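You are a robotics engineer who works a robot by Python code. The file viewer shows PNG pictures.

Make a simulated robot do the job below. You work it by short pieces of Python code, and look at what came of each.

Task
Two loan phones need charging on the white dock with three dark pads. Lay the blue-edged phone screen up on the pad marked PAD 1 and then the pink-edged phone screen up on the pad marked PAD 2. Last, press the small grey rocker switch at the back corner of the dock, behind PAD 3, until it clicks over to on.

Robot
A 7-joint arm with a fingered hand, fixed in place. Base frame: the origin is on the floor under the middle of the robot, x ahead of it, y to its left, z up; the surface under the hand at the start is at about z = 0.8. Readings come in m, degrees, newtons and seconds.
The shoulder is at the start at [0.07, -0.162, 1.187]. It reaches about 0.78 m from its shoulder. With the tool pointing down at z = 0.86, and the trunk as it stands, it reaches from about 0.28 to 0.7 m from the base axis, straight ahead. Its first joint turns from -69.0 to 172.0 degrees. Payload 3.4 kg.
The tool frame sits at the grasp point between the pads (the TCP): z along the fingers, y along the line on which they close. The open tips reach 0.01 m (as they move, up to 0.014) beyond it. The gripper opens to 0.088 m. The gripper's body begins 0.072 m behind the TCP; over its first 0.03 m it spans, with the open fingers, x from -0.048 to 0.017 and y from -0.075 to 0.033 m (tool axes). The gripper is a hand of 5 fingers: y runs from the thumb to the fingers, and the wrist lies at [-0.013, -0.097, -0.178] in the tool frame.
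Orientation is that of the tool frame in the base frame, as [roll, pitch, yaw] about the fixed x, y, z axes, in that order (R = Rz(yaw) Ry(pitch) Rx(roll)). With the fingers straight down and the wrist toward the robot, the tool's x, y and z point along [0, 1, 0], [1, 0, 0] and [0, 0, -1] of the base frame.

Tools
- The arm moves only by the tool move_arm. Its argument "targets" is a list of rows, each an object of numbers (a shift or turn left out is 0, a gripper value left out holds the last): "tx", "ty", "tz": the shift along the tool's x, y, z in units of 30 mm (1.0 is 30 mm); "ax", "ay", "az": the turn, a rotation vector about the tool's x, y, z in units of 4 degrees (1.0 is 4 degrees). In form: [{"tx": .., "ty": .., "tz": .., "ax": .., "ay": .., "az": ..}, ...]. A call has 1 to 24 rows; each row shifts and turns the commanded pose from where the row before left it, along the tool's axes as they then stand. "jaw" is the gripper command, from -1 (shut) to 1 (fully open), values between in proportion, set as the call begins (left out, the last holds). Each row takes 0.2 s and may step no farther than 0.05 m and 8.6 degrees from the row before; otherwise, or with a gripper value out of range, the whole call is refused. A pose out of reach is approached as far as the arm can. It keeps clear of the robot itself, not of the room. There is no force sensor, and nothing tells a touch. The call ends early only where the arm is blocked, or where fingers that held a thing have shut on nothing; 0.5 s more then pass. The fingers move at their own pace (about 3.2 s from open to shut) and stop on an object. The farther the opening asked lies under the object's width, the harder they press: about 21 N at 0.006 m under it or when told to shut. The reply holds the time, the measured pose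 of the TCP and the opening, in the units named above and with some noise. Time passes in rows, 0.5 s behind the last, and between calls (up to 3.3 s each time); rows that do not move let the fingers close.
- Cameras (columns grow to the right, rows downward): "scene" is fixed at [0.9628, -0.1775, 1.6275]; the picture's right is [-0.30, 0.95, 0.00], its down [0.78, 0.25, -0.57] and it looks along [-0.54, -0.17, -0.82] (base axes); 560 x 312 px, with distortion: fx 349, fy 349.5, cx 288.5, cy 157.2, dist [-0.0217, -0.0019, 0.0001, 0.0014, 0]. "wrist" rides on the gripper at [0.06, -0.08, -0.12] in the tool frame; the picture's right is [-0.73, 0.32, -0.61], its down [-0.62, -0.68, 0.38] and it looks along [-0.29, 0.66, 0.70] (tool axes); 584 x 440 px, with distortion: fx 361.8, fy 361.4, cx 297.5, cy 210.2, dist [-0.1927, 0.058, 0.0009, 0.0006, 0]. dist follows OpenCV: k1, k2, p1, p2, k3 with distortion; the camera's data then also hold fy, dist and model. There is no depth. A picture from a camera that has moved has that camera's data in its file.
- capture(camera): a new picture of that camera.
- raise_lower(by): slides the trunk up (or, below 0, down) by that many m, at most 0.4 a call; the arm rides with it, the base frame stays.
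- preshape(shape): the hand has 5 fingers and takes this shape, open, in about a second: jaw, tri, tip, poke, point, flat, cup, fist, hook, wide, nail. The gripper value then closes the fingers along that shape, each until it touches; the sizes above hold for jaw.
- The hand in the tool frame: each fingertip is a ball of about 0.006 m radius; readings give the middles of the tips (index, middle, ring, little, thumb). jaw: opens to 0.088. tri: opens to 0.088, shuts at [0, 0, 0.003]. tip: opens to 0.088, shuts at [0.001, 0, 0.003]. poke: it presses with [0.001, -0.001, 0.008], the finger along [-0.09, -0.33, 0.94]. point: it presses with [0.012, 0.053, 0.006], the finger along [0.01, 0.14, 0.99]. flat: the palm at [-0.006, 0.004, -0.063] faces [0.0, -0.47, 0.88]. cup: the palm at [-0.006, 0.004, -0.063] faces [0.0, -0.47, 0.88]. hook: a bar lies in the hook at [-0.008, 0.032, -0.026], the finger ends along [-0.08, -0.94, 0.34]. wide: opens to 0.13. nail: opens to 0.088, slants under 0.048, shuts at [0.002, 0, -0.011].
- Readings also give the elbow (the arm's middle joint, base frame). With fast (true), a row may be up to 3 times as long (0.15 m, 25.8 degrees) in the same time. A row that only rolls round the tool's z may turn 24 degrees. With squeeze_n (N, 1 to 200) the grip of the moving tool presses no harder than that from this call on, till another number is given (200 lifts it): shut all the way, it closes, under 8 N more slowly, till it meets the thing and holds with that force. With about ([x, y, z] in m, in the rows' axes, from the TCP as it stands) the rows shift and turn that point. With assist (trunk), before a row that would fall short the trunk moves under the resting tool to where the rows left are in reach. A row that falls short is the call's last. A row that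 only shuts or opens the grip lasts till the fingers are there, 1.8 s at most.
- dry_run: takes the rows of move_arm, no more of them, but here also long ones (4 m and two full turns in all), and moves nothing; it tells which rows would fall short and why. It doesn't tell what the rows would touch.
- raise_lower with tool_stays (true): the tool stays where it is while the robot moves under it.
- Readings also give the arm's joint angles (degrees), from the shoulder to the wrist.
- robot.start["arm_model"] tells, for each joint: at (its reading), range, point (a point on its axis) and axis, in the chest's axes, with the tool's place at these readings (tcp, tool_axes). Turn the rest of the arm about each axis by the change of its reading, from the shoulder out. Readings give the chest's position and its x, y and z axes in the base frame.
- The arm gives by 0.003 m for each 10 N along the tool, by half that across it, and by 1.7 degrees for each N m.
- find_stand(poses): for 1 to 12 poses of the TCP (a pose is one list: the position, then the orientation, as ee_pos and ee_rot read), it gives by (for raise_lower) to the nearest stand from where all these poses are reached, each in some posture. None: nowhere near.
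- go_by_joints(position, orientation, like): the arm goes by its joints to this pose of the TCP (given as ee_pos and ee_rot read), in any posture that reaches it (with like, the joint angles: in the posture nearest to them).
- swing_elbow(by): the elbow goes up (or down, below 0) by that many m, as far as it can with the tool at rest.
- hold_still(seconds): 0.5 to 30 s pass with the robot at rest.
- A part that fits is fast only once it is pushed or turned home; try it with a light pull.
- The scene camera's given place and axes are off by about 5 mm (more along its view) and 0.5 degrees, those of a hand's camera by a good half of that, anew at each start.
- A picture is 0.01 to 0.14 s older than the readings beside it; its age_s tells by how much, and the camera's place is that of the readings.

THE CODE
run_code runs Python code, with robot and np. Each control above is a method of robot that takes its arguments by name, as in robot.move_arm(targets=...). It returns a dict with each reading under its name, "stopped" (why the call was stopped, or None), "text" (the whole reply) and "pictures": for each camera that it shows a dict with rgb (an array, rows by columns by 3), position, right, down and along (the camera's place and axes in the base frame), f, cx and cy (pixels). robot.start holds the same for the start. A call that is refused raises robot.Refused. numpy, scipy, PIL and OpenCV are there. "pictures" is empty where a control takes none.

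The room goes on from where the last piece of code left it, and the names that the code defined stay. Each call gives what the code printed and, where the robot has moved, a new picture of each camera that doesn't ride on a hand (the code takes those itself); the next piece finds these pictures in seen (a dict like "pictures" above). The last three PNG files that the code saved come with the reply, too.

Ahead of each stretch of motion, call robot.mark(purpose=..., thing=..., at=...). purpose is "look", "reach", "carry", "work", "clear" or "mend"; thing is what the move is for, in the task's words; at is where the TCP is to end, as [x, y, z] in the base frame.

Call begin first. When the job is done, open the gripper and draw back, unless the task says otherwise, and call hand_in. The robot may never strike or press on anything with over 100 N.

Request:
begin()

```text
The code runs in /workdir/runs/start0.
t: 0.0
ee_pos: [0.3171, -0.4475, 1.1379]
ee_rot: [-180.0, -0.2, 90.0]
grip_width: 0.0875
shape: jaw
fingertips: [[0.0056, 0.0491, 0.0023], [-0.0092, 0.0506, 0.0035], [-0.0235, 0.0494, -0.0001], [-0.0358, 0.0481, -0.0163], [0.0001, -0.05, 0.0019]]
joint angles: [18.6, 146.9, -48.0, 115.2, -13.7, 28.6, 136.4]
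elbow: [0.0072, -0.3472, 1.4297]
trunk travel left (down, up): [-0.673, 0.267]
chest position: [-0.0011, -0.0014, 1.1876]
chest axes: [[1.0, 0.0, 0.0004], [0.0, 1.0, 0.0023], [-0.0004, -0.0023, 1.0]]
at 0 s; pictures: scene
```

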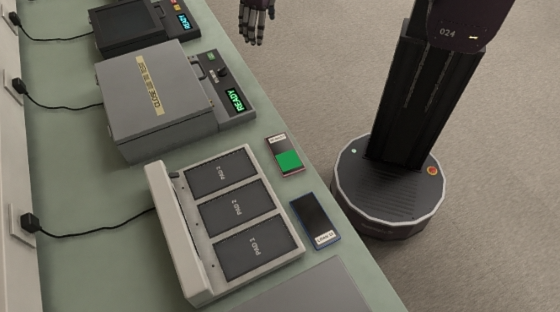

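```python
import numpy as np, cv2
from PIL import Image
s=robot.start
for k,v in s.items():
    if k!='pictures': print(k, v)
p=s['pictures']['scene']
print({k:v for k,v in p.items() if k!='rgb'})
Image.fromarray(p['rgb']).resize((1680,936),Image.LANCZOS).save('scene.png')
w=robot.capture(camera='wrist')
pw=w['pictures']['wrist']
print({k:v for k,v in pw.items() if k!='rgb'})
Image.fromarray(pw['rgb']).resize((1168,880),Image.LANCZOS).save('wrist.png')
```

```text
stopped None
text t: 0.0
ee_pos: [0.3171, -0.4475, 1.1379]
ee_rot: [-180.0, -0.2, 90.0]
grip_width: 0.0875
shape: jaw
fingertips: [[0.0056, 0.0491, 0.0023], [-0.0092, 0.0506, 0.0035], [-0.0235, 0.0494, -0.0001], [-0.0358, 0.0481, -0.0163], [0.0001, -0.05, 0.0019]]
joint angles: [18.6, 146.9, -48.0, 115.2, -13.7, 28.6, 136.4]
elbow: [0.0072, -0.3472, 1.4297]
trunk travel left (down, up): [-0.673, 0.267]
chest position: [-0.0011, -0.0014, 1.1876]
chest axes: [[1.0, 0.0, 0.0004], [0.0, 1.0, 0.0023], [-0.0004, -0.0023, 1.0]]
t 0.0
ee_pos [0.3171, -0.4475, 1.1379]
ee_rot [-180.0, -0.2, 90.0]
grip_width 0.0875
shape jaw
fingertips [[0.0056, 0.0491, 0.0023], [-0.0092, 0.0506, 0.0035], [-0.0235, 0.0494, -0.0001], [-0.0358, 0.0481, -0.0163], [0.0001, -0.05, 0.0019]]
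joint angles [18.6, 146.9, -48.0, 115.2, -13.7, 28.6, 136.4]
elbow [0.0072, -0.3472, 1.4297]
trunk travel left (down, up) [-0.673, 0.267]
chest position [-0.0011, -0.0014, 1.1876]
chest axes [[1.0, 0.0, 0.0004], [0.0, 1.0, 0.0023], [-0.0004, -0.0023, 1.0]]
arm_model {'at': [18.63, 146.92, -47.97, 115.24, -13.69, 28.59, 136.37], 'range': [[-66.0, 170.0], [-23.0, 147.0], [-147.0, 147.0], [2.0, 144.0], [-164.0, 164.0], [-81.0, 81.0], [-172.0, 172.0]], 'point': [[0.0704, -0.0924, 0.0002], [0.0704, -0.159, 0.0003], [0.0457, -0.2094, 0.074], [0.0096, -0.3448, 0.2412], [0.0793, -0.3941, 0.2186], [0.2222, -0.4529, 0.1312], [0.2552, -0.453, 0.0872]], 'axis': [[0.0, -1.0, 0.0023], [-0.9477, -0.0007, -0.3191], [-0.2674, -0.544, 0.7953], [0.5874, 0.5623, 0.5821], [0.8049, -0.3313, -0.4922], [0.5508, 0.7256, 0.4124], [0.6013, -0.0023, -0.7991]], 'slides': [False, False, False, False, False, False, False], 'tcp': [0.3189, -0.4409, -0.0468], 'tool_axes': [[-0.0008, 1.0, -0.0034], [1.0, 0.0008, -0.0007], [-0.0007, -0.0034, -1.0]]}
{'position': array([ 0.9628, -0.1775,  1.6275]), 'right': array([-0.3046,  0.9525,  0.    ]), 'down': array([ 0.7824,  0.2503, -0.5702]), 'along': array([-0.5431, -0.1737, -0.8215]), 'f': 349.0, 'cx': 288.5, 'cy': 157.2, 'fy': 349.5, 'dist': array([-0.0217, -0.0019,  0.0001,  0.0014,  0.    ]), 'model': 'radial', 'age_s': 0.081}
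{'position': array([ 0.2365, -0.3872,  1.2599]), 'right': array([ 0.3219, -0.7267,  0.607 ]), 'down': array([-0.6809, -0.6231, -0.385 ]), 'along': array([ 0.6579, -0.2894, -0.6953]), 'f': 361.8, 'cx': 297.5, 'cy': 210.2, 'fy': 361.4, 'dist': array([-0.1927,  0.058 ,  0.0009,  0.0006,  0.    ]), 'model': 'radial', 'age_s': 0.03}
at 0 s; pictures: scene.png, wrist.png
```

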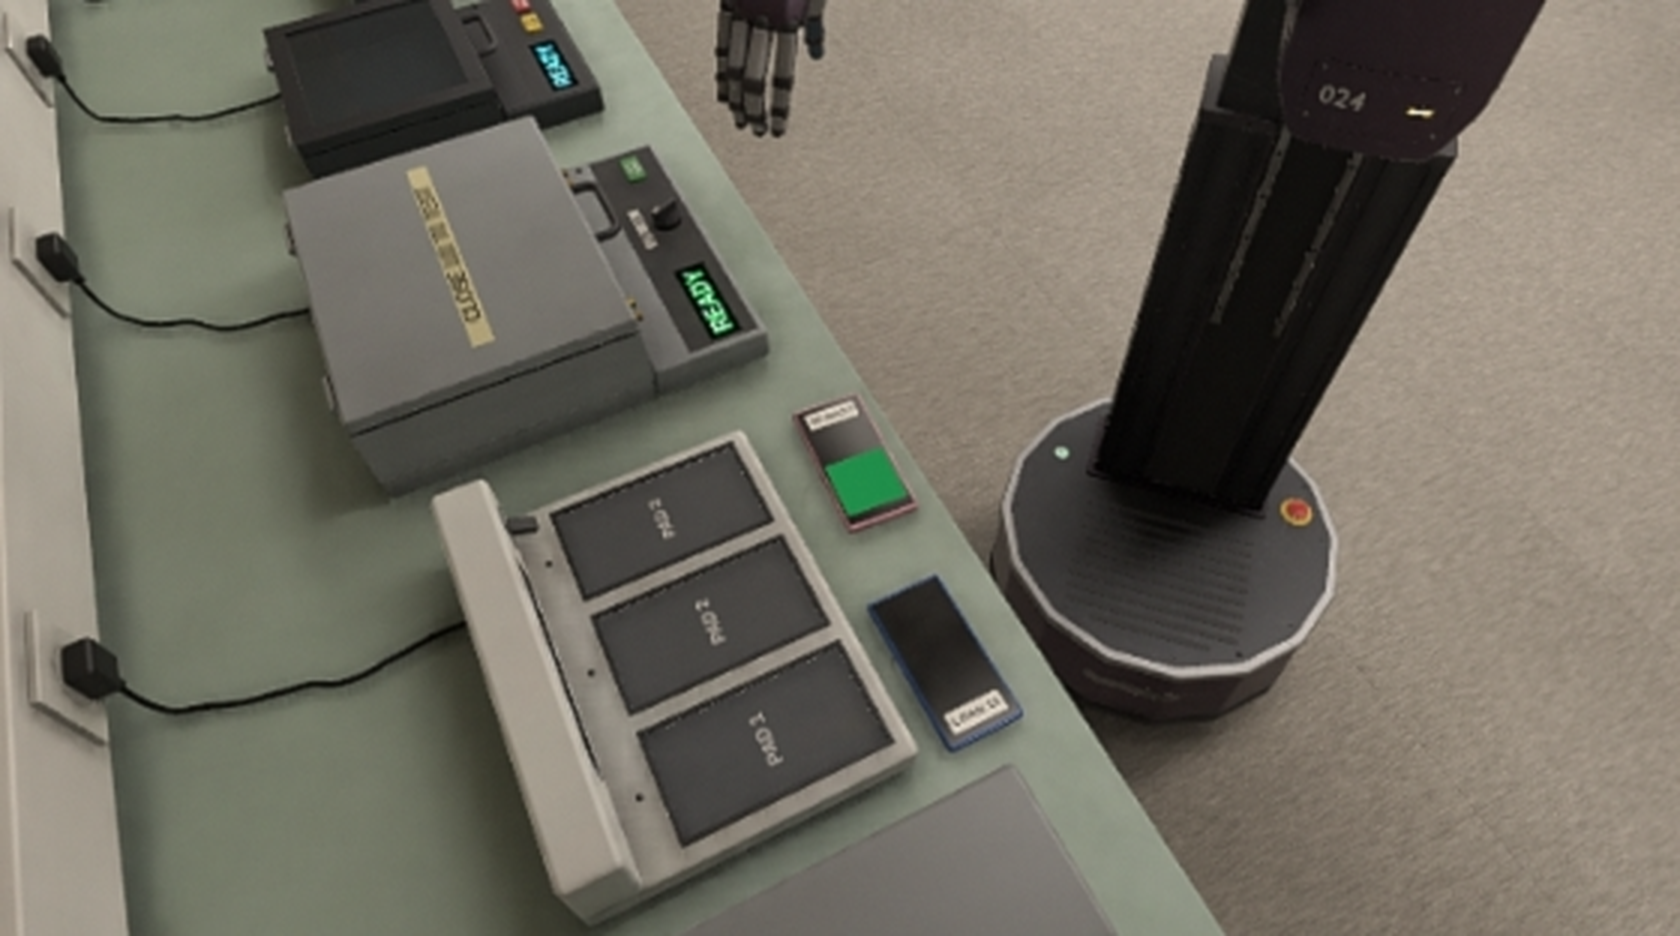

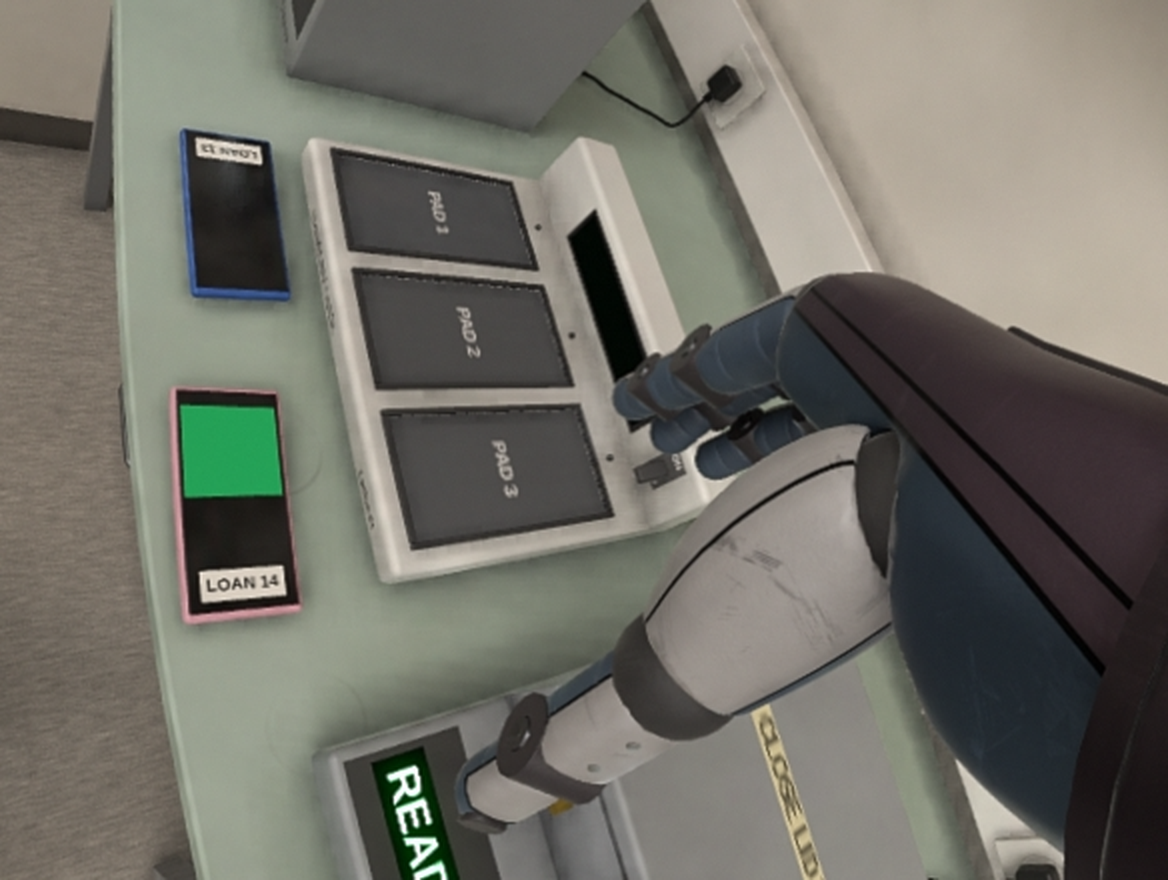

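```python
from scipy.spatial.transform import Rotation as Rot
def avgcap(cam,n=8):
    ims=[];ps=[]
    for i in range(n):
        p=robot.capture(camera=cam)['pictures'][cam]; ims.append(p['rgb'].astype(float)); ps.append(p)
    q=dict(ps[-1]); q['rgb']=np.mean(ims,0)
    for k in ['position','right','down','along']:
        q[k]=np.mean([x[k] for x in ps],0)
    return q
def K(p): return np.array([[p['f'],0,p['cx']],[0,p['fy'],p['cy']],[0,0,1.]])
def Rc(p): return np.array([p['right'],p['down'],p['along']]).T
def ray(p,uv):
    xy=cv2.undistortPointsIter(np.array([[uv]],float),K(p),np.array(p['dist']),None,None,(3,100,1e-9))[0,0]
    d=Rc(p)@np.array([xy[0],xy[1],1]); return np.array(p['position']),d/np.linalg.norm(d)
def onz(p,uv,z):
    o,d=ray(p,uv); return o+d*(z-o[2])/d[2]
def proj(p,X):
    X=np.atleast_2d(np.array(X,float)); Xc=(X-p['position'])@Rc(p)
    return cv2.projectPoints(Xc,np.zeros(3),np.zeros(3),K(p),np.array(p['dist']))[0][:,0]
def tri(obs):
    A=np.zeros((3,3));b=np.zeros(3);rs=[]
    for p,uv in obs:
        o,d=ray(p,uv);M=np.eye(3)-np.outer(d,d);A+=M;b+=M@o;rs.append((o,M))
    X=np.linalg.solve(A,b); return X,[round(float(np.linalg.norm(M@(X-o))),4) for o,M in rs]
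def crop(p,box,sc,name,grid=10,gamma=1.0,pts=None):
    x0,y0,x1,y1=box
    im=np.clip(p['rgb'],0,255)[y0:y1,x0:x1].astype(np.float32)
    im=255*(im/255)**gamma
    im=cv2.resize(im,None,fx=sc,fy=sc,interpolation=cv2.INTER_CUBIC)
    im=np.ascontiguousarray(np.clip(im,0,255).astype(np.uint8))
    for x in range((x0//grid+1)*grid,x1,grid):
        X=int((x-x0+0.5)*sc); cv2.line(im,(X,0),(X,8),(255,255,0),1); cv2.putText(im,str(x),(X-12,20),0,0.38,(255,255,0),1)
        for y in range((y0//grid+1)*grid,y1,grid):
            cv2.circle(im,(X,int((y-y0+0.5)*sc)),1,(255,255,0),-1)
    for y in range((y0//grid+1)*grid,y1,grid):
        Y=int((y-y0+0.5)*sc); cv2.line(im,(0,Y),(8,Y),(255,255,0),1); cv2.putText(im,str(y),(10,Y+4),0,0.38,(255,255,0),1)
    if pts is not None:
        for u,v in pts: cv2.drawMarker(im,(int((u-x0+0.5)*sc),int((v-y0+0.5)*sc)),(255,0,0),cv2.MARKER_CROSS,9,1)
    Image.fromarray(im).save(name)
S0=avgcap('scene');W0=avgcap('wrist')
r=robot.capture(camera='scene');print(r['text'])
crop(S0,(250,120,360,260),8,'a.png')
crop(W0,(70,50,180,320),5,'b.png')
crop(S0,(135,135,315,312),6,'c.png')
```

```text
taken
at 0 s; pictures: a.png, b.png, c.png
```

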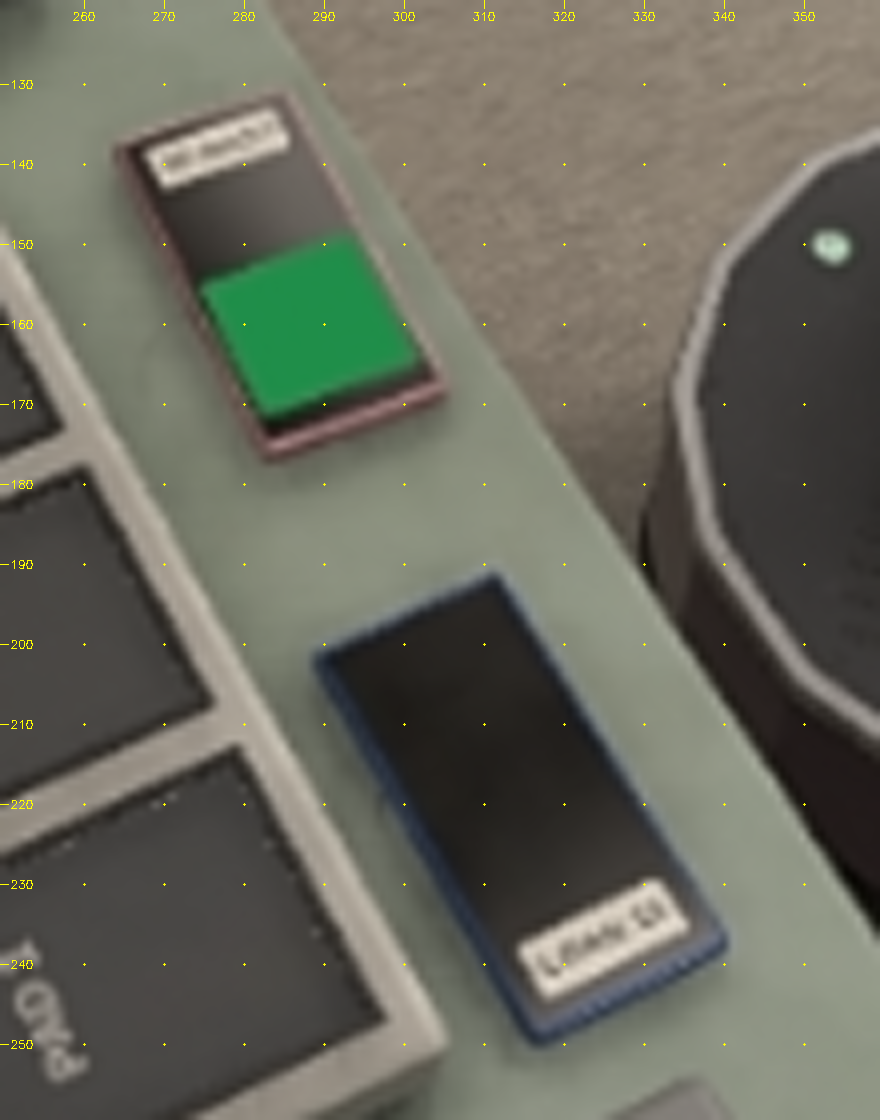

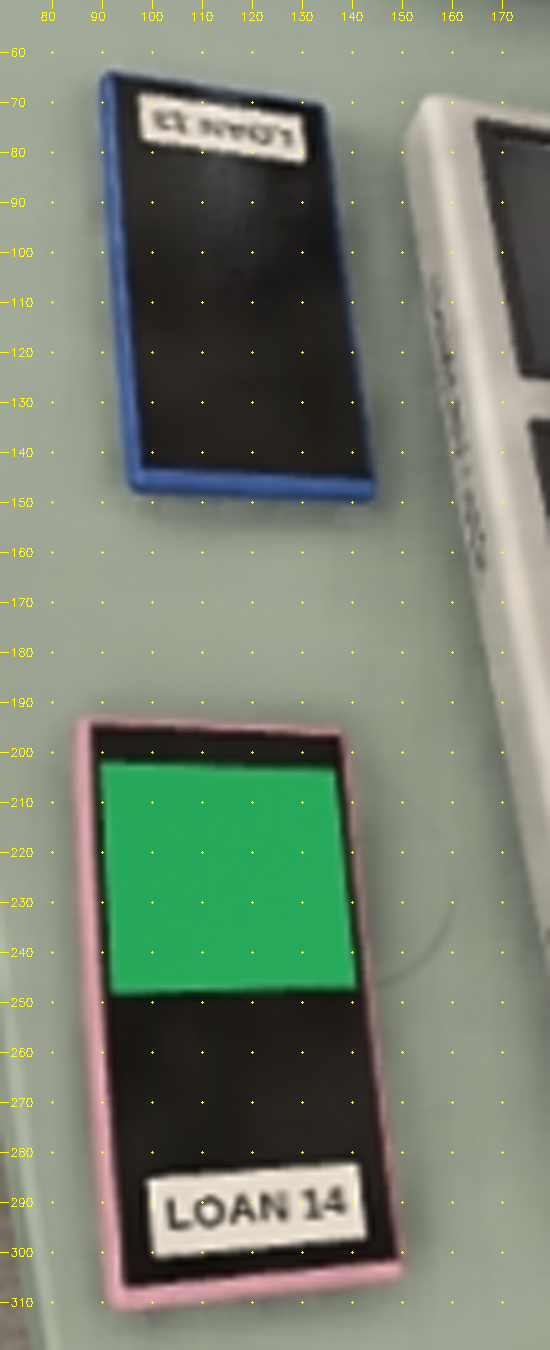

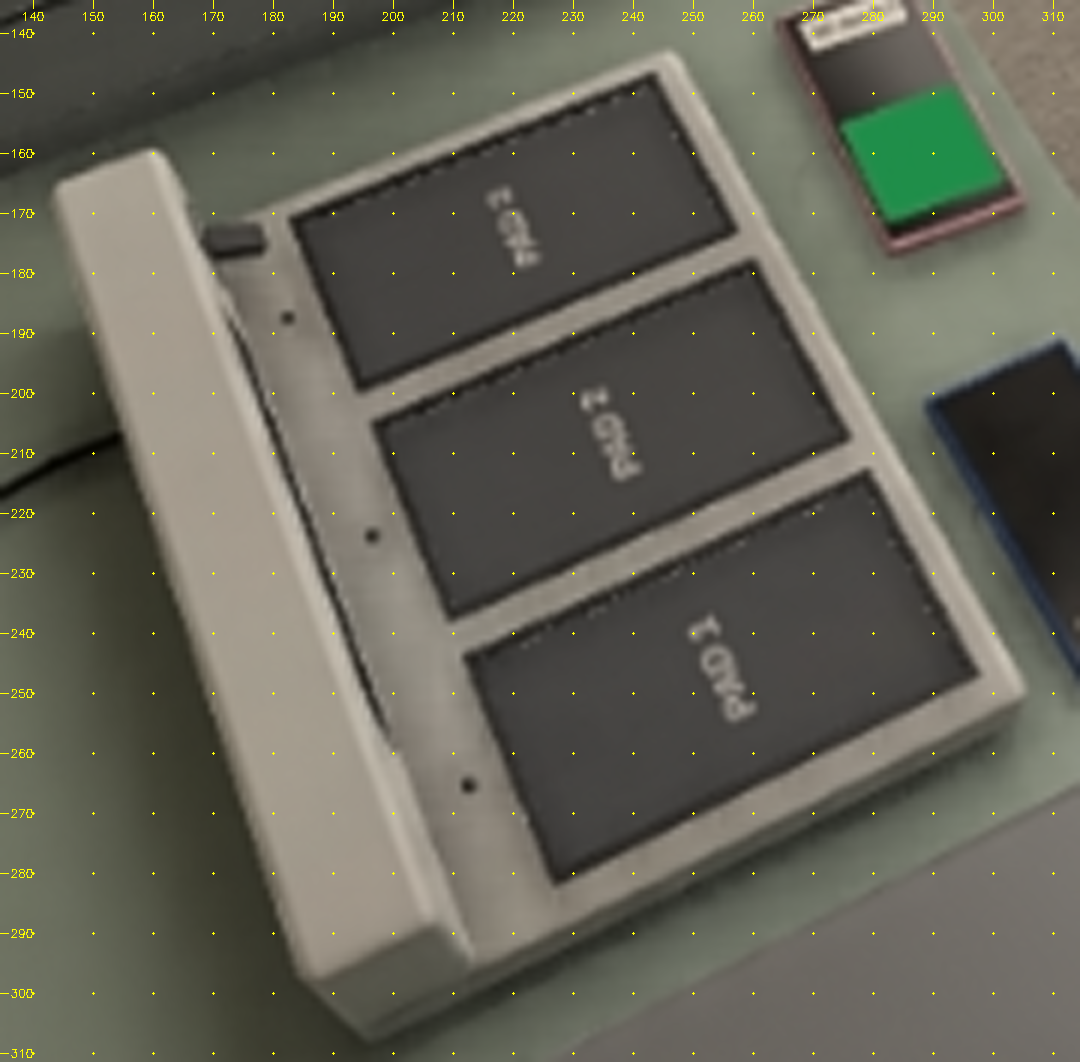

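```python
crop(W0,(145,60,365,300),5,'a.png')
crop(W0,(295,205,365,275),14,'b.png')
crop(S0,(150,150,200,200),18,'c.png')
```

```text
at 0 s; pictures: a.png, b.png, c.png
```

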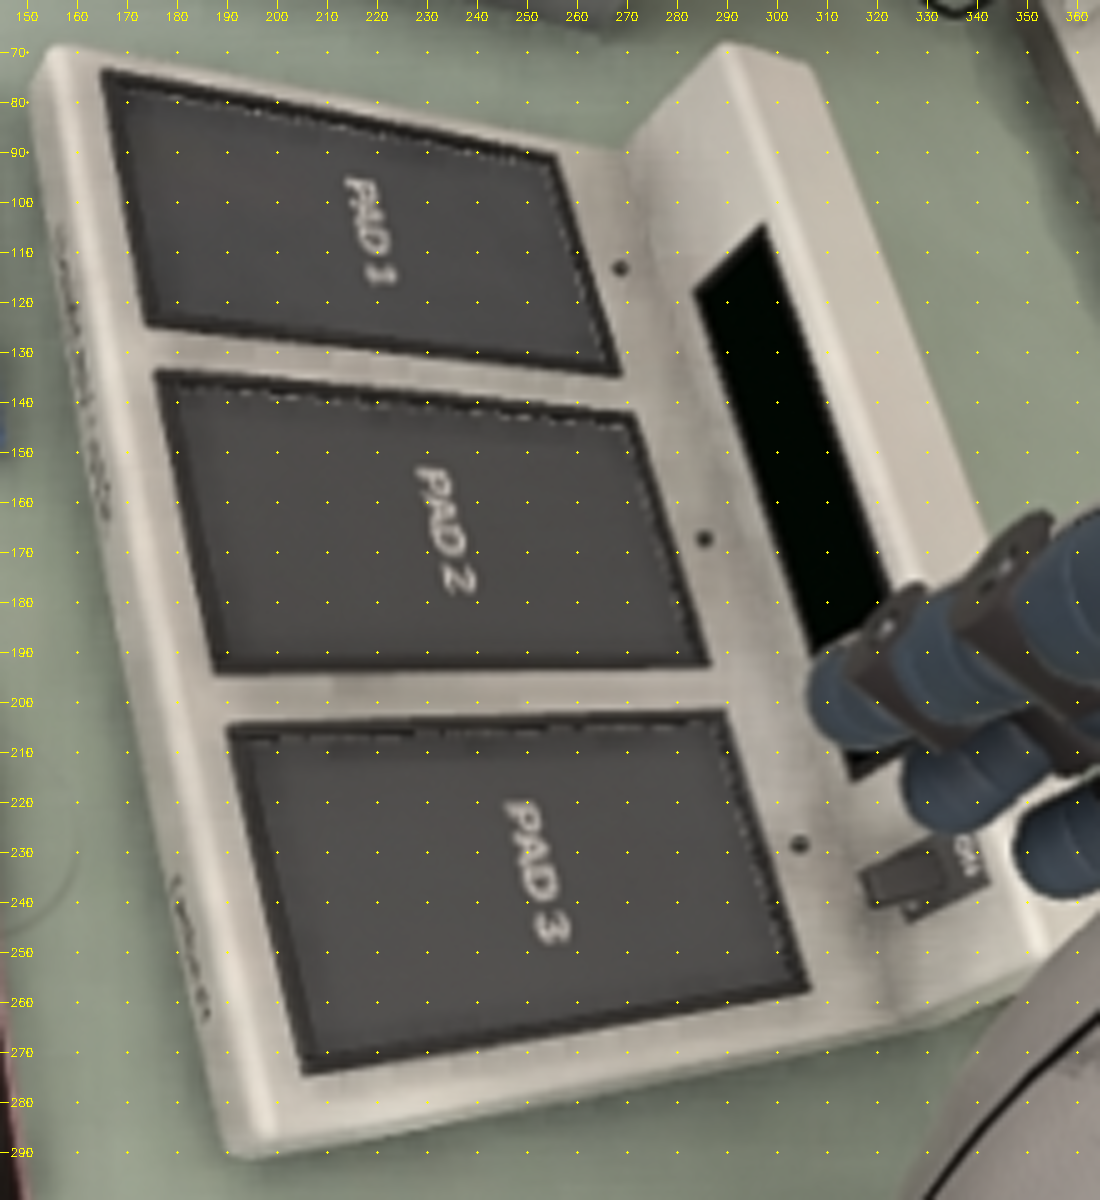

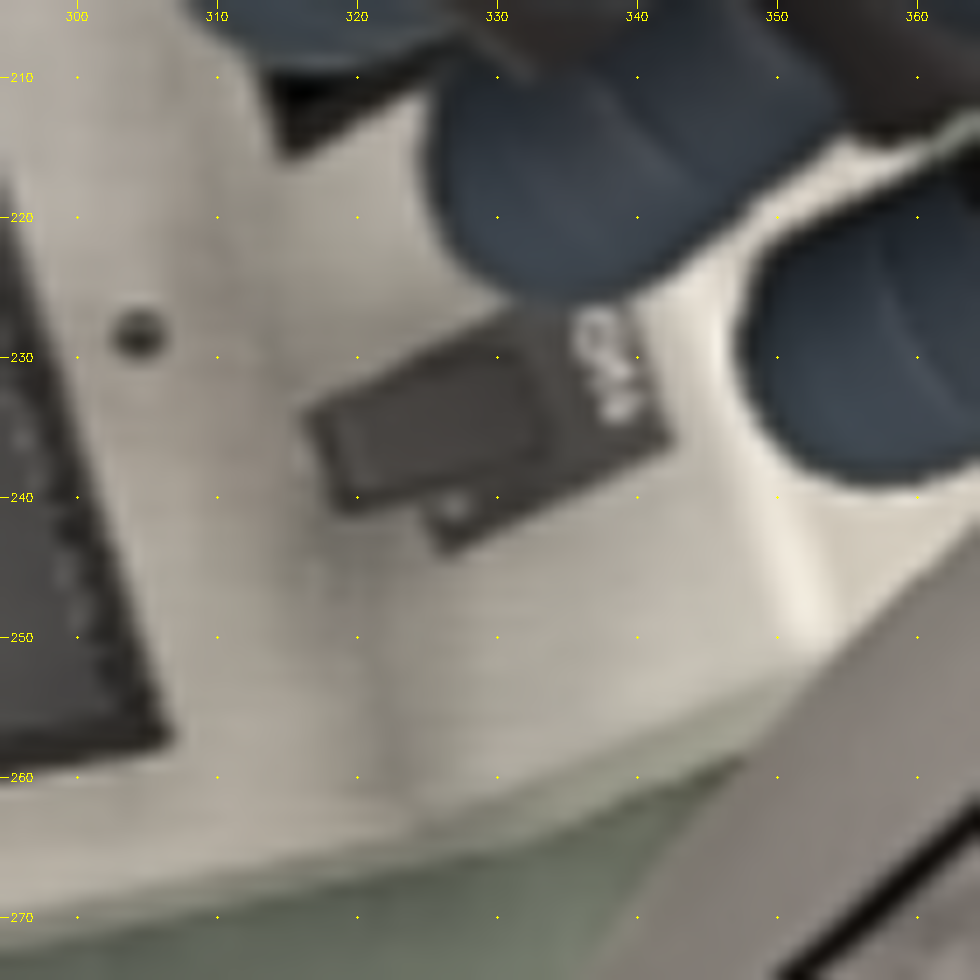

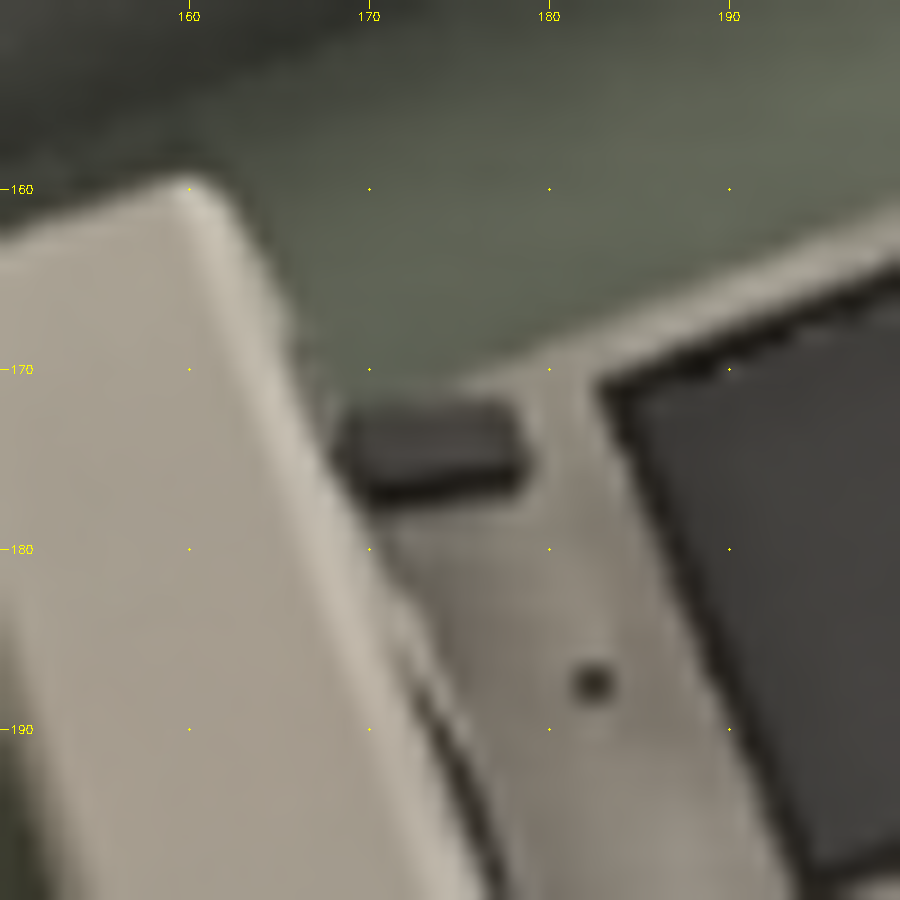

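```python
np.set_printoptions(precision=4,suppress=True)
C={ # name: scene, wrist
'p1_fl':((297.8,247),(164.8,73.3)),
'p1_fr':((279.6,212.3),(173.5,125)),
'p1_br':((211.5,243.5),(269.2,135.2)),
'p1_bl':((227,282.3),(255.8,90.3)),
'p2_fl':((276.5,207.6),(175.3,133)),
'p2_fr':((260.4,177.4),(187.3,194.7)),
'p2_br':((196.5,205),(287,192.8)),
'p2_bl':((209.7,238.2),(271.6,142)),
'p3_fl':((257.6,173),(189.8,204.5)),
'p3_fr':((243.8,146.3),(205.2,274.8)),
'p3_br':((182.6,170.8),(307,257.8)),
'p3_bl':((194.3,200),(289.8,201.5)),
'led1':((212.6,265.3),(268.6,113.2)),
'led2':((196.5,223.8),(285.5,167.3)),
'led3':((182.4,187.4),(304.4,228.4)),
'g1':((274.4,154.9),(141,247)),
'g2':((293,148.6),(91.8,248.4)),
'g3':((302,164.6),(89.6,201.8)),
'g4':((282.7,171.8),(136.6,203.5)),
'bl1':((314,237.8),(131,82)),
'bl2':((331.5,229.1),(98,77.8)),
'bl3':((335.9,235.6),(97.4,68.2)),
'bl4':((317.8,244.8),(130.2,72.8)),
'pl1':((267.5,138.2),(143,297.2)),
'pl2':((283.7,132.9),(100.6,301.2)),
'pl3':((286.2,137.8),(99,285.3)),
'pl4':((269.9,143.3),(141.2,282.2)),
'sw_tip_l':((178.6,175.5),(318,233.8)),
'sw_tip_r':((177.5,171.8),(320,239.5)),
'sw_base_l':((169.5,176.2),(331,229.3)),
'sw_base_r':((168.6,172.3),(333.5,236.5)),
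'top_fl':((205.5,286),(289.5,68.5)),
'top_fr':((160,159.8),(352.5,251.5)),
}
P={}
for k,(a,b) in C.items():
    P[k],e=tri([(S0,a),(W0,b)]);print(k,P[k],e)
```

```text
p1_fl [ 0.6773 -0.2501  0.8343] [0.004, 0.004]
p1_fr [ 0.6052 -0.3199  0.8342] [0.0045, 0.0045]
p1_br [ 0.7311 -0.4476  0.8355] [0.0045, 0.0045]
p1_bl [ 0.8028 -0.377   0.8354] [0.0046, 0.0046]
p2_fl [ 0.5953 -0.3308  0.8346] [0.0039, 0.0039]
p2_fr [ 0.5238 -0.4009  0.8343] [0.0043, 0.0043]
p2_br [ 0.6499 -0.5271  0.8363] [0.0051, 0.0051]
p2_bl [ 0.7205 -0.4575  0.8362] [0.005, 0.005]
p3_fl [ 0.5134 -0.4122  0.835 ] [0.0038, 0.0038]
p3_fr [ 0.4421 -0.481   0.836 ] [0.0043, 0.0043]
p3_br [ 0.5684 -0.6081  0.8372] [0.0048, 0.0048]
p3_bl [ 0.6388 -0.5387  0.8364] [0.005, 0.005]
led1 [ 0.7777 -0.4232  0.835 ] [0.0042, 0.0042]
led2 [ 0.6962 -0.5038  0.8354] [0.0043, 0.0043]
led3 [ 0.6145 -0.5844  0.8359] [0.0041, 0.0041]
g1 [ 0.4302 -0.395   0.8138] [0.0047, 0.0047]
g2 [ 0.3914 -0.3503  0.8115] [0.0035, 0.0035]
g3 [ 0.4373 -0.31    0.8119] [0.004, 0.004]
g4 [ 0.4764 -0.3551  0.8123] [0.0049, 0.0049]
bl1 [ 0.6353 -0.2212  0.8126] [0.0044, 0.0044]
bl2 [ 0.5998 -0.1855  0.8115] [0.0041, 0.0041]
bl3 [ 0.6133 -0.1715  0.8114] [0.0046, 0.0046]
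bl4 [ 0.6496 -0.2079  0.812 ] [0.0045, 0.0045]
pl1 [ 0.3788 -0.4337  0.8134] [0.0042, 0.0042]
pl2 [ 0.3456 -0.395   0.8132] [0.0048, 0.0048]
pl3 [ 0.36   -0.3826  0.8118] [0.0049, 0.0049]
pl4 [ 0.3935 -0.4214  0.8119] [0.0045, 0.0045]
sw_tip_l [ 0.5983 -0.596   0.8648] [0.0044, 0.0044]
sw_tip_r [ 0.5901 -0.6025  0.8668] [0.004, 0.004]
sw_base_l [ 0.6132 -0.6095  0.877 ] [0.0035, 0.0035]
sw_base_r [ 0.6038 -0.6174  0.8778] [0.0039, 0.0039]
top_fl [ 0.836  -0.3978  0.9007] [0.0028, 0.0028]
top_fr [ 0.5862 -0.6459  0.898 ] [0.0045, 0.0045]
at 0 s; pictures: none, as the robot has not moved
```

```python
def Rof(r): return Rot.from_euler('xyz',r['ee_rot'],degrees=True).as_matrix()
def tipsW(r): return np.array(r['fingertips'])@Rof(r).T+np.array(r['ee_pos'])
cur=robot.start
T=tipsW(cur);print(T)
print(proj(S0,T));print(proj(W0,T))
crop(S0,(225,0,290,60),14,'a.png',pts=proj(S0,T),gamma=0.7)
crop(W0,(210,150,420,430),4,'b.png',pts=proj(W0,T),gamma=0.7)
print(W0['position'],Rof(cur).T@(W0['position']-cur['ee_pos']), Rof(cur).T@Rc(W0))
for nm,pts in {'blue':[(91,63.8),(134.8,70.3),(144.8,146.3),(96.8,144.5)],'pink':[(86.3,193),(138.8,195.2),(150.3,302.5),(93,308.5)]}.items():
    X=np.array([onz(W0,q,0.811) for q in pts]);print(nm,X,X.mean(0),np.linalg.norm(X-np.roll(X,1,0),axis=1))
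```

```text
[[ 0.3662 -0.4419  1.1356]
 [ 0.3677 -0.4567  1.1344]
 [ 0.3665 -0.471   1.1379]
 [ 0.3652 -0.4834  1.1541]
 [ 0.2671 -0.4474  1.136 ]]
[[257.0338  43.5189]
 [250.6362  43.1288]
 [244.7219  40.2568]
 [238.9988  32.6746]
 [269.6274  17.8462]]
[[309.1783 197.9016]
 [328.3391 214.4759]
 [350.6312 229.9213]
 [387.8837 235.2033]
 [237.6388 388.5748]]
[ 0.2365 -0.3872  1.2599] [ 0.0607 -0.0806 -0.1218] [[-0.7246 -0.6244 -0.2918]
 [ 0.3219 -0.6809  0.6579]
 [-0.6095  0.3828  0.6943]]
blue [[ 0.6131 -0.1644  0.811 ]
 [ 0.6623 -0.2128  0.811 ]
 [ 0.5596 -0.3137  0.811 ]
 [ 0.5106 -0.266   0.811 ]] [ 0.5864 -0.2392  0.811 ] [0.1443 0.069  0.144  0.0684]
pink [[ 0.4454 -0.303   0.811 ]
 [ 0.4904 -0.3547  0.811 ]
 [ 0.3804 -0.4493  0.811 ]
 [ 0.3355 -0.3977  0.811 ]] [ 0.4129 -0.3762  0.811 ] [0.145  0.0685 0.1451 0.0684]
at 0 s; pictures: a.png, b.png
```

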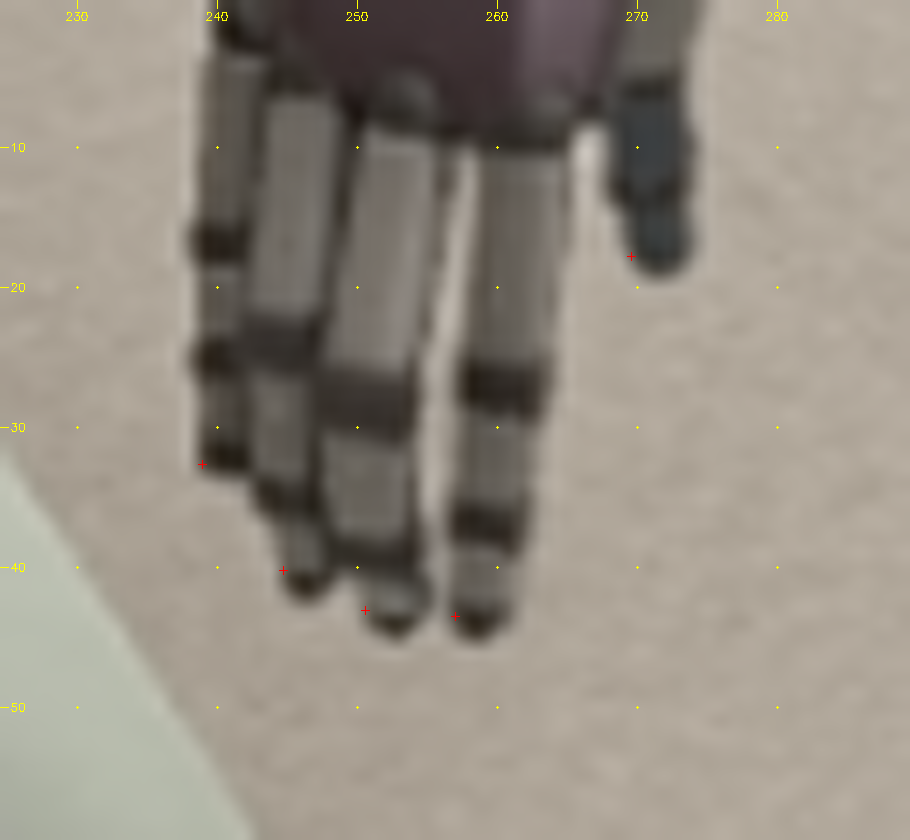

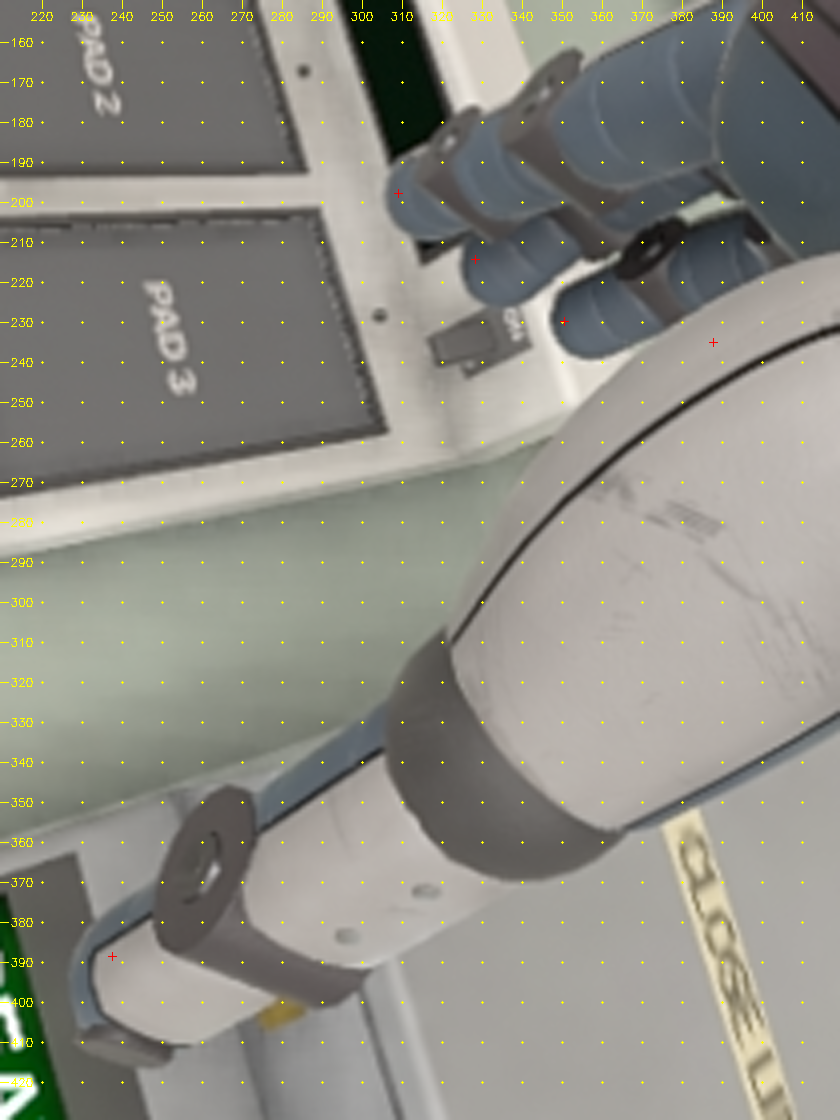

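```python
from scipy.optimize import least_squares
def corr(p,d):
    q=dict(p);R=Rc(p);U,_,Vt=np.linalg.svd(R);R=U@Vt
    q['position']=np.array(p['position'])+R@d[:3]
    R2=R@Rot.from_rotvec(d[3:6]).as_matrix()
    q['right'],q['down'],q['along']=R2.T;return q
views={'S':(S0,'s'),'W0':(W0,'w')}
OBS=[] # (view,name,uv,sigma)
for k,(a,b) in C.items():
    sg=1.0 if k.startswith(('sw','top')) else 0.4
    OBS+=[('S',k,a,sg),('W0',k,b,sg)]
KN=[('S',T[0],(258.8,42.6),0.7),('S',T[1],(252.7,42.3),0.7),('S',T[2],(246.5,39.8),0.7),('S',T[4],(271.6,17),0.7),
    ('W0',T[0],(317.5,197.7),1.5),('W0',T[1],(336,214.7),1.5),('W0',T[2],(358.5,228),1.5),('W0',T[4],(244,393),4)]
def BA(verbose=True):
    names=sorted({o[1] for o in OBS if sum(1 for q in OBS if q[1]==o[1])>1})
    X0=np.array([tri([(views[o[0]][0],o[2]) for o in OBS if o[1]==n])[0] for n in names])
    idx={n:i for i,n in enumerate(names)}
    wv=[k for k in views if views[k][1]=='w']
    n0=12+6*len(wv)
    def cams(x):
        return {k:(corr(p,x[:6]) if t=='s' else corr(p,x[6:12]+x[12+6*wv.index(k):18+6*wv.index(k)])) for k,(p,t) in views.items()}
    def res(x):
        cs=cams(x);X=x[n0:].reshape(-1,3)
        r=[x[:3]/np.array([.004,.004,.007]),x[3:6]/np.radians(.4),x[6:9]/.0025,x[9:12]/np.radians(.25)]
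        for i in range(len(wv)): r+=[x[12+6*i:15+6*i]/.0004,x[15+6*i:18+6*i]/np.radians(.08)]
        for v in views:
            oo=[o for o in OBS if o[0]==v and o[1] in idx]
            if oo: r.append(((proj(cs[v],X[[idx[o[1]] for o in oo]])-np.array([o[2] for o in oo]))/np.array([[o[3]] for o in oo])).ravel())
        for v,Xk,uv,sg in KN: r.append((proj(cs[v],Xk)[0]-uv)/sg)
        for grp in [[n for n in names if n[:3] in('p1_','p2_','p3_')],[n for n in names if n.startswith('led')],[n for n in names if n.startswith('bl')],[n for n in names if n.startswith('pl') or n[0]=='g']]:
            z=X[[idx[n] for n in grp],2];r.append((z-z.mean())/.0003)
        return np.concatenate(r)
    sol=least_squares(res,np.r_[np.zeros(n0),X0.ravel()],x_scale=0.001,loss='soft_l1',f_scale=2)
    cov=np.linalg.inv(sol.jac.T@sol.jac);sd=np.sqrt(np.diag(cov))
    x=sol.x;X=x[n0:].reshape(-1,3)
    print('cost',sol.cost,len(sol.fun)-len(x),'scene',x[:3],np.degrees(x[3:6]),'wrist',x[6:9],np.degrees(x[9:12]))
    if verbose:
        for n in names: print(n,X[idx[n]],sd[n0:].reshape(-1,3)[idx[n]])
    return x[:6],x[6:12],{n:X[idx[n]] for n in names},cams(x)
dS,dW,P,CS=BA()
def Rdown(h,tilt=0):
    h=np.radians(h);y=np.array([np.cos(h),np.sin(h),0]);z=np.array([0,0,-1.]);R=np.array([np.cross(y,z),y,z]).T
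    return R@Rot.from_euler('x',tilt,degrees=True).as_matrix()
def eul(R): return list(Rot.from_matrix(R).as_euler('xyz',degrees=True))
poses=[[0.586,-0.239,0.812]+eul(Rdown(-45)),[0.704,-0.349,0.845]+eul(Rdown(45)),[0.413,-0.376,0.812]+eul(Rdown(-49)),[0.622,-0.429,0.845]+eul(Rdown(45)),[0.59,-0.595,0.86]+eul(Rdown(-45))]
print(robot.find_stand(poses=poses))
```

```text
cost 10.77933116711943 76 scene [-0.0016  0.0004  0.0002] [-0.0818 -0.169  -0.0505] wrist [-0.0026  0.0003  0.0017] [ 0.0385 -0.3384  0.1195]
bl1 [ 0.6354 -0.2207  0.8086] [0.0026 0.0021 0.0029]
bl2 [ 0.5995 -0.1851  0.8086] [0.0024 0.0022 0.0029]
bl3 [ 0.613  -0.1714  0.8086] [0.0025 0.0023 0.0029]
bl4 [ 0.6495 -0.2074  0.8086] [0.0027 0.0022 0.0029]
g1 [ 0.4308 -0.3954  0.8087] [0.0014 0.0012 0.0029]
g2 [ 0.3911 -0.3497  0.8086] [0.0014 0.0012 0.0029]
g3 [ 0.4372 -0.3097  0.8086] [0.0015 0.0014 0.0029]
g4 [ 0.4766 -0.3554  0.8086] [0.0017 0.0013 0.0029]
led1 [ 0.7791 -0.423   0.83  ] [0.0033 0.0019 0.0028]
led2 [ 0.6978 -0.5041  0.83  ] [0.0027 0.0018 0.0028]
led3 [ 0.6162 -0.5853  0.83  ] [0.0023 0.0019 0.0028]
p1_bl [ 0.8041 -0.3767  0.8307] [0.0034 0.002  0.0027]
p1_br [ 0.7324 -0.4476  0.8307] [0.003  0.0018 0.0027]
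p1_fl [ 0.6774 -0.2496  0.8307] [0.0027 0.002  0.0027]
p1_fr [ 0.6054 -0.3197  0.8307] [0.0022 0.0016 0.0027]
p2_bl [ 0.7221 -0.4578  0.8307] [0.0029 0.0018 0.0027]
p2_br [ 0.6516 -0.528   0.8307] [0.0025 0.0018 0.0027]
p2_fl [ 0.5956 -0.3304  0.8307] [0.0022 0.0016 0.0027]
p2_fr [ 0.5241 -0.4009  0.8306] [0.0017 0.0013 0.0027]
p3_bl [ 0.6404 -0.5396  0.8307] [0.0024 0.0018 0.0027]
p3_br [ 0.5702 -0.6097  0.8307] [0.002  0.002  0.0027]
p3_fl [ 0.5139 -0.412   0.8307] [0.0017 0.0012 0.0027]
p3_fr [ 0.4428 -0.4816  0.8307] [0.0013 0.0012 0.0027]
pl1 [ 0.3791 -0.434   0.8086] [0.0013 0.0011 0.0029]
pl2 [ 0.3459 -0.3956  0.8086] [0.0013 0.0011 0.003 ]
pl3 [ 0.3601 -0.3831  0.8086] [0.0013 0.0011 0.0029]
pl4 [ 0.3935 -0.4216  0.8086] [0.0013 0.0011 0.0029]
sw_base_l [ 0.6151 -0.6105  0.871 ] [0.0029 0.0026 0.0035]
sw_base_r [ 0.6056 -0.6186  0.8719] [0.0028 0.0026 0.0034]
sw_tip_l [ 0.6    -0.5972  0.859 ] [0.0028 0.0025 0.0036]
sw_tip_r [ 0.5918 -0.6036  0.8609] [0.0028 0.0025 0.0036]
top_fl [ 0.8376 -0.3975  0.8959] [0.0039 0.0024 0.0033]
top_fr [ 0.5881 -0.6477  0.8921] [0.0027 0.0027 0.0033]
{'stopped': None, 'text': 'by: None', 'by': None, 'pictures': {}}
at 0 s; pictures: scene
```

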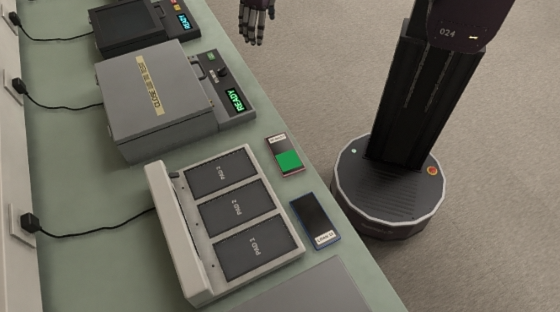

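```python
for p_ in poses: print(np.round(p_,3),robot.find_stand(poses=[[float(a) for a in p_]])['text'])
AM=robot.start['arm_model']
q0=np.array(AM['at']);rng=np.array(AM['range']);AP=np.array(AM['point']);AX=np.array(AM['axis']);AX/=np.linalg.norm(AX,axis=1)[:,None]
CA=np.array(robot.start['chest axes']).T; CP=np.array(robot.start['chest position'])
def fk(q,cz=None,full=False):
    R=np.eye(3);t=np.zeros(3);pts=[]
    for i in range(7):
        pts.append(R@AP[i]+t)
        Ri=Rot.from_rotvec(AX[i]*np.radians(q[i]-q0[i])).as_matrix()
        t=t+R@(AP[i]-Ri@AP[i]);R=R@Ri
    cp=CP.copy()
    if cz is not None: cp[2]=cz
    p=CA@(R@np.array(AM['tcp'])+t)+cp;Rt=CA@R@np.array(AM['tool_axes']).T
    if full: return p,Rt,np.array(pts)@CA.T+cp
    return p,Rt
print(fk(q0,full=True))
def ik(p,R,cz,qi,w=0.002):
    def res(q):
        a,b=fk(q,cz);return np.r_[(a-p)*100,Rot.from_matrix(b@R.T).as_rotvec()*20,(q-qi)*w*0.1]
    s=least_squares(res,np.clip(qi,rng[:,0]+1,rng[:,1]-1),bounds=(rng[:,0],rng[:,1]),max_nfev=80)
    return s.x,np.linalg.norm(s.fun[:3])/100,np.degrees(np.linalg.norm(s.fun[3:6])/20)
for cz in [1.1876,1.1,1.0]:
    print(cz)
    for p_ in poses:
        q,e,a=ik(np.array(p_[:3]),Rot.from_euler('xyz',p_[3:],degrees=True).as_matrix(),cz,q0);print(np.round(q),round(e,4),round(a,1))
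```

```text
[  0.586  -0.239   0.812 180.      0.     45.   ] by: -0.1
[  0.704  -0.349   0.845 180.      0.    135.   ] by: None
[  0.413  -0.376   0.812 180.      0.     41.   ] by: 0.0
[  0.622  -0.429   0.845 180.      0.    135.   ] by: None
[  0.59   -0.595   0.86  180.      0.     45.   ] by: None
(array([ 0.3178, -0.4422,  1.1399]), array([[-0.0008,  1.    , -0.0003],
       [ 1.    ,  0.0008, -0.0011],
       [-0.0011, -0.0003, -1.    ]]), array([[ 0.0693, -0.0938,  1.1876],
       [ 0.0693, -0.1604,  1.1876],
       [ 0.0446, -0.211 ,  1.2611],
       [ 0.0084, -0.3468,  1.428 ],
       [ 0.0781, -0.396 ,  1.4053],
       [ 0.221 , -0.4546,  1.3178],
       [ 0.2541, -0.4546,  1.2739]]))
1.1876
[ 56.  36. -72.  77.  26. -79.  91.] 0.0 0.0
[-66. 147.   6.  71.  45.  20.  65.] 0.1215 16.1
[ 22.  71. -51. 112.  23. -75.  99.] 0.0 0.0
[-66. 139.  -0.  69.  42.  27.  61.] 0.0868 14.0
[ 65.  42. -44.  12.  48. -38.  17.] 0.0179 3.5
1.1
[-66. 147.  30.  96.  63. -49. 121.] 0.0275 5.2
[-66. 147.   9.  59.  25.  29.  86.] 0.0752 13.9
[-47. 131.  -1. 122.  38. -50. 141.] 0.0 0.0
[-66. 141.  -0.  56.  31.  42.  77.] 0.045 10.0
[-66. 135.  -0.  52. 133. -18.  36.] 0.0343 4.9
1.0
[-62. 147.  41.  92.  75. -64. 106.] 0.0 0.0
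[-66. 147.  18.  44.   8.  46. 103.] 0.0461 11.3
[-27. 147. -15. 127.  53. -36. 135.] 0.0 0.0
[-66. 143.  -0.  37.  25.  62.  90.] 0.0225 6.2
[-66. 147. -33.  38.  26.  34. 172.] 0.0143 3.9
at 0 s; pictures: scene
```

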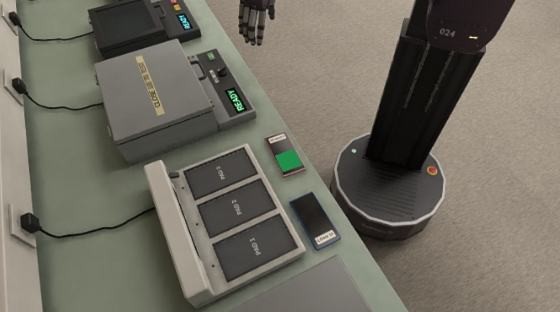

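```python
for e in [2,5,10,15,20,25,30,40,50]:
    q=q0.copy();q[3]=e;_,_,pts=fk(q,full=True);print(e,np.linalg.norm(pts[5]-pts[1]))
def padframe(P):
    u=sum(P[f'p{i}_b{s}']-P[f'p{i}_f{s}'] for i in (1,2,3) for s in 'lr');u[2]=0;u/=np.linalg.norm(u)
    v=P['p1_fl']+P['p1_bl']-P['p3_fr']-P['p3_br'];v[2]=0;v/=np.linalg.norm(v)
    a=(np.arctan2(u[1],u[0])+np.arctan2(v[1],v[0])-np.pi/2)/2
    return np.degrees(a),np.array([np.cos(a),np.sin(a),0]),np.array([-np.sin(a),np.cos(a),0]),[np.mean([P[f'p{i}_{s}'] for s in('fl','fr','bl','br')],0) for i in (1,2,3)]
ah,U,V,pads=padframe(P);print(ah,U,V,pads)
def Rl(h,th=0,ph=0):
    # th>0: wrist leans toward tool +x ; ph>0: wrist leans toward tool -y
    return Rdown(h)@Rot.from_euler('y',-th,degrees=True).as_matrix()@Rot.from_euler('x',-ph,degrees=True).as_matrix()
WR=np.array([-0.013,-0.097,-0.178])
def fs(p,R): return robot.find_stand(poses=[[float(a) for a in list(p)+eul(R)]])['by']
for i in (0,1):
  for th in (0,10,15,20,25,30):
    out=[]
    for d in (0,0.015,0.03,0.045,0.06):
        p=pads[i]-U*d+[0,0,0.012];R=Rl(ah+90,th);w=p+R@WR
        out.append((round(float(np.hypot(w[0]-.0693,w[1]+.1604)),3),fs(p,R)))
    print(i,th,out)
```

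```text
2 0.5709357280132432
5 0.5719760071468672
10 0.5728444993944212
15 0.5726300782738318
20 0.5713331603330458
25 0.5689562658390104
30 0.565504015061509
40 0.5554023822065394
50 0.5411068944234185
-45.17610458378944 [ 0.7049 -0.7093  0.    ] [0.7093 0.7049 0.    ] [array([ 0.7048, -0.3484,  0.8307]), array([ 0.6233, -0.4293,  0.8307]), array([ 0.5418, -0.5107,  0.8307])]
0 0 [(0.634, None), (0.62, None), (0.606, None), (0.592, None), (0.578, None)]
0 10 [(0.605, None), (0.591, None), (0.577, None), (0.563, None), (0.55, None)]
0 15 [(0.591, None), (0.577, None), (0.563, None), (0.549, None), (0.536, -0.1)]
0 20 [(0.577, None), (0.563, None), (0.549, None), (0.536, -0.1), (0.522, -0.1)]
0 25 [(0.563, None), (0.549, None), (0.536, -0.2), (0.522, -0.2), (0.509, -0.2)]
0 30 [(0.55, None), (0.536, -0.2), (0.523, -0.2), (0.509, -0.2), (0.496, -0.2)]
1 0 [(0.604, None), (0.589, None), (0.574, None), (0.559, None), (0.545, -0.2)]
1 10 [(0.573, None), (0.558, None), (0.544, -0.2), (0.529, -0.1), (0.514, -0.1)]
1 15 [(0.558, None), (0.543, -0.2), (0.529, -0.1), (0.514, -0.1), (0.499, -0.1)]
1 20 [(0.543, -0.2), (0.528, -0.1), (0.514, -0.1), (0.499, -0.1), (0.484, -0.1)]
1 25 [(0.529, -0.2), (0.514, -0.2), (0.499, -0.2), (0.485, -0.2), (0.47, -0.2)]
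1 30 [(0.515, -0.2), (0.5, -0.2), (0.485, -0.2), (0.471, -0.2), (0.456, -0.1)]
at 0 s; pictures: scene
```

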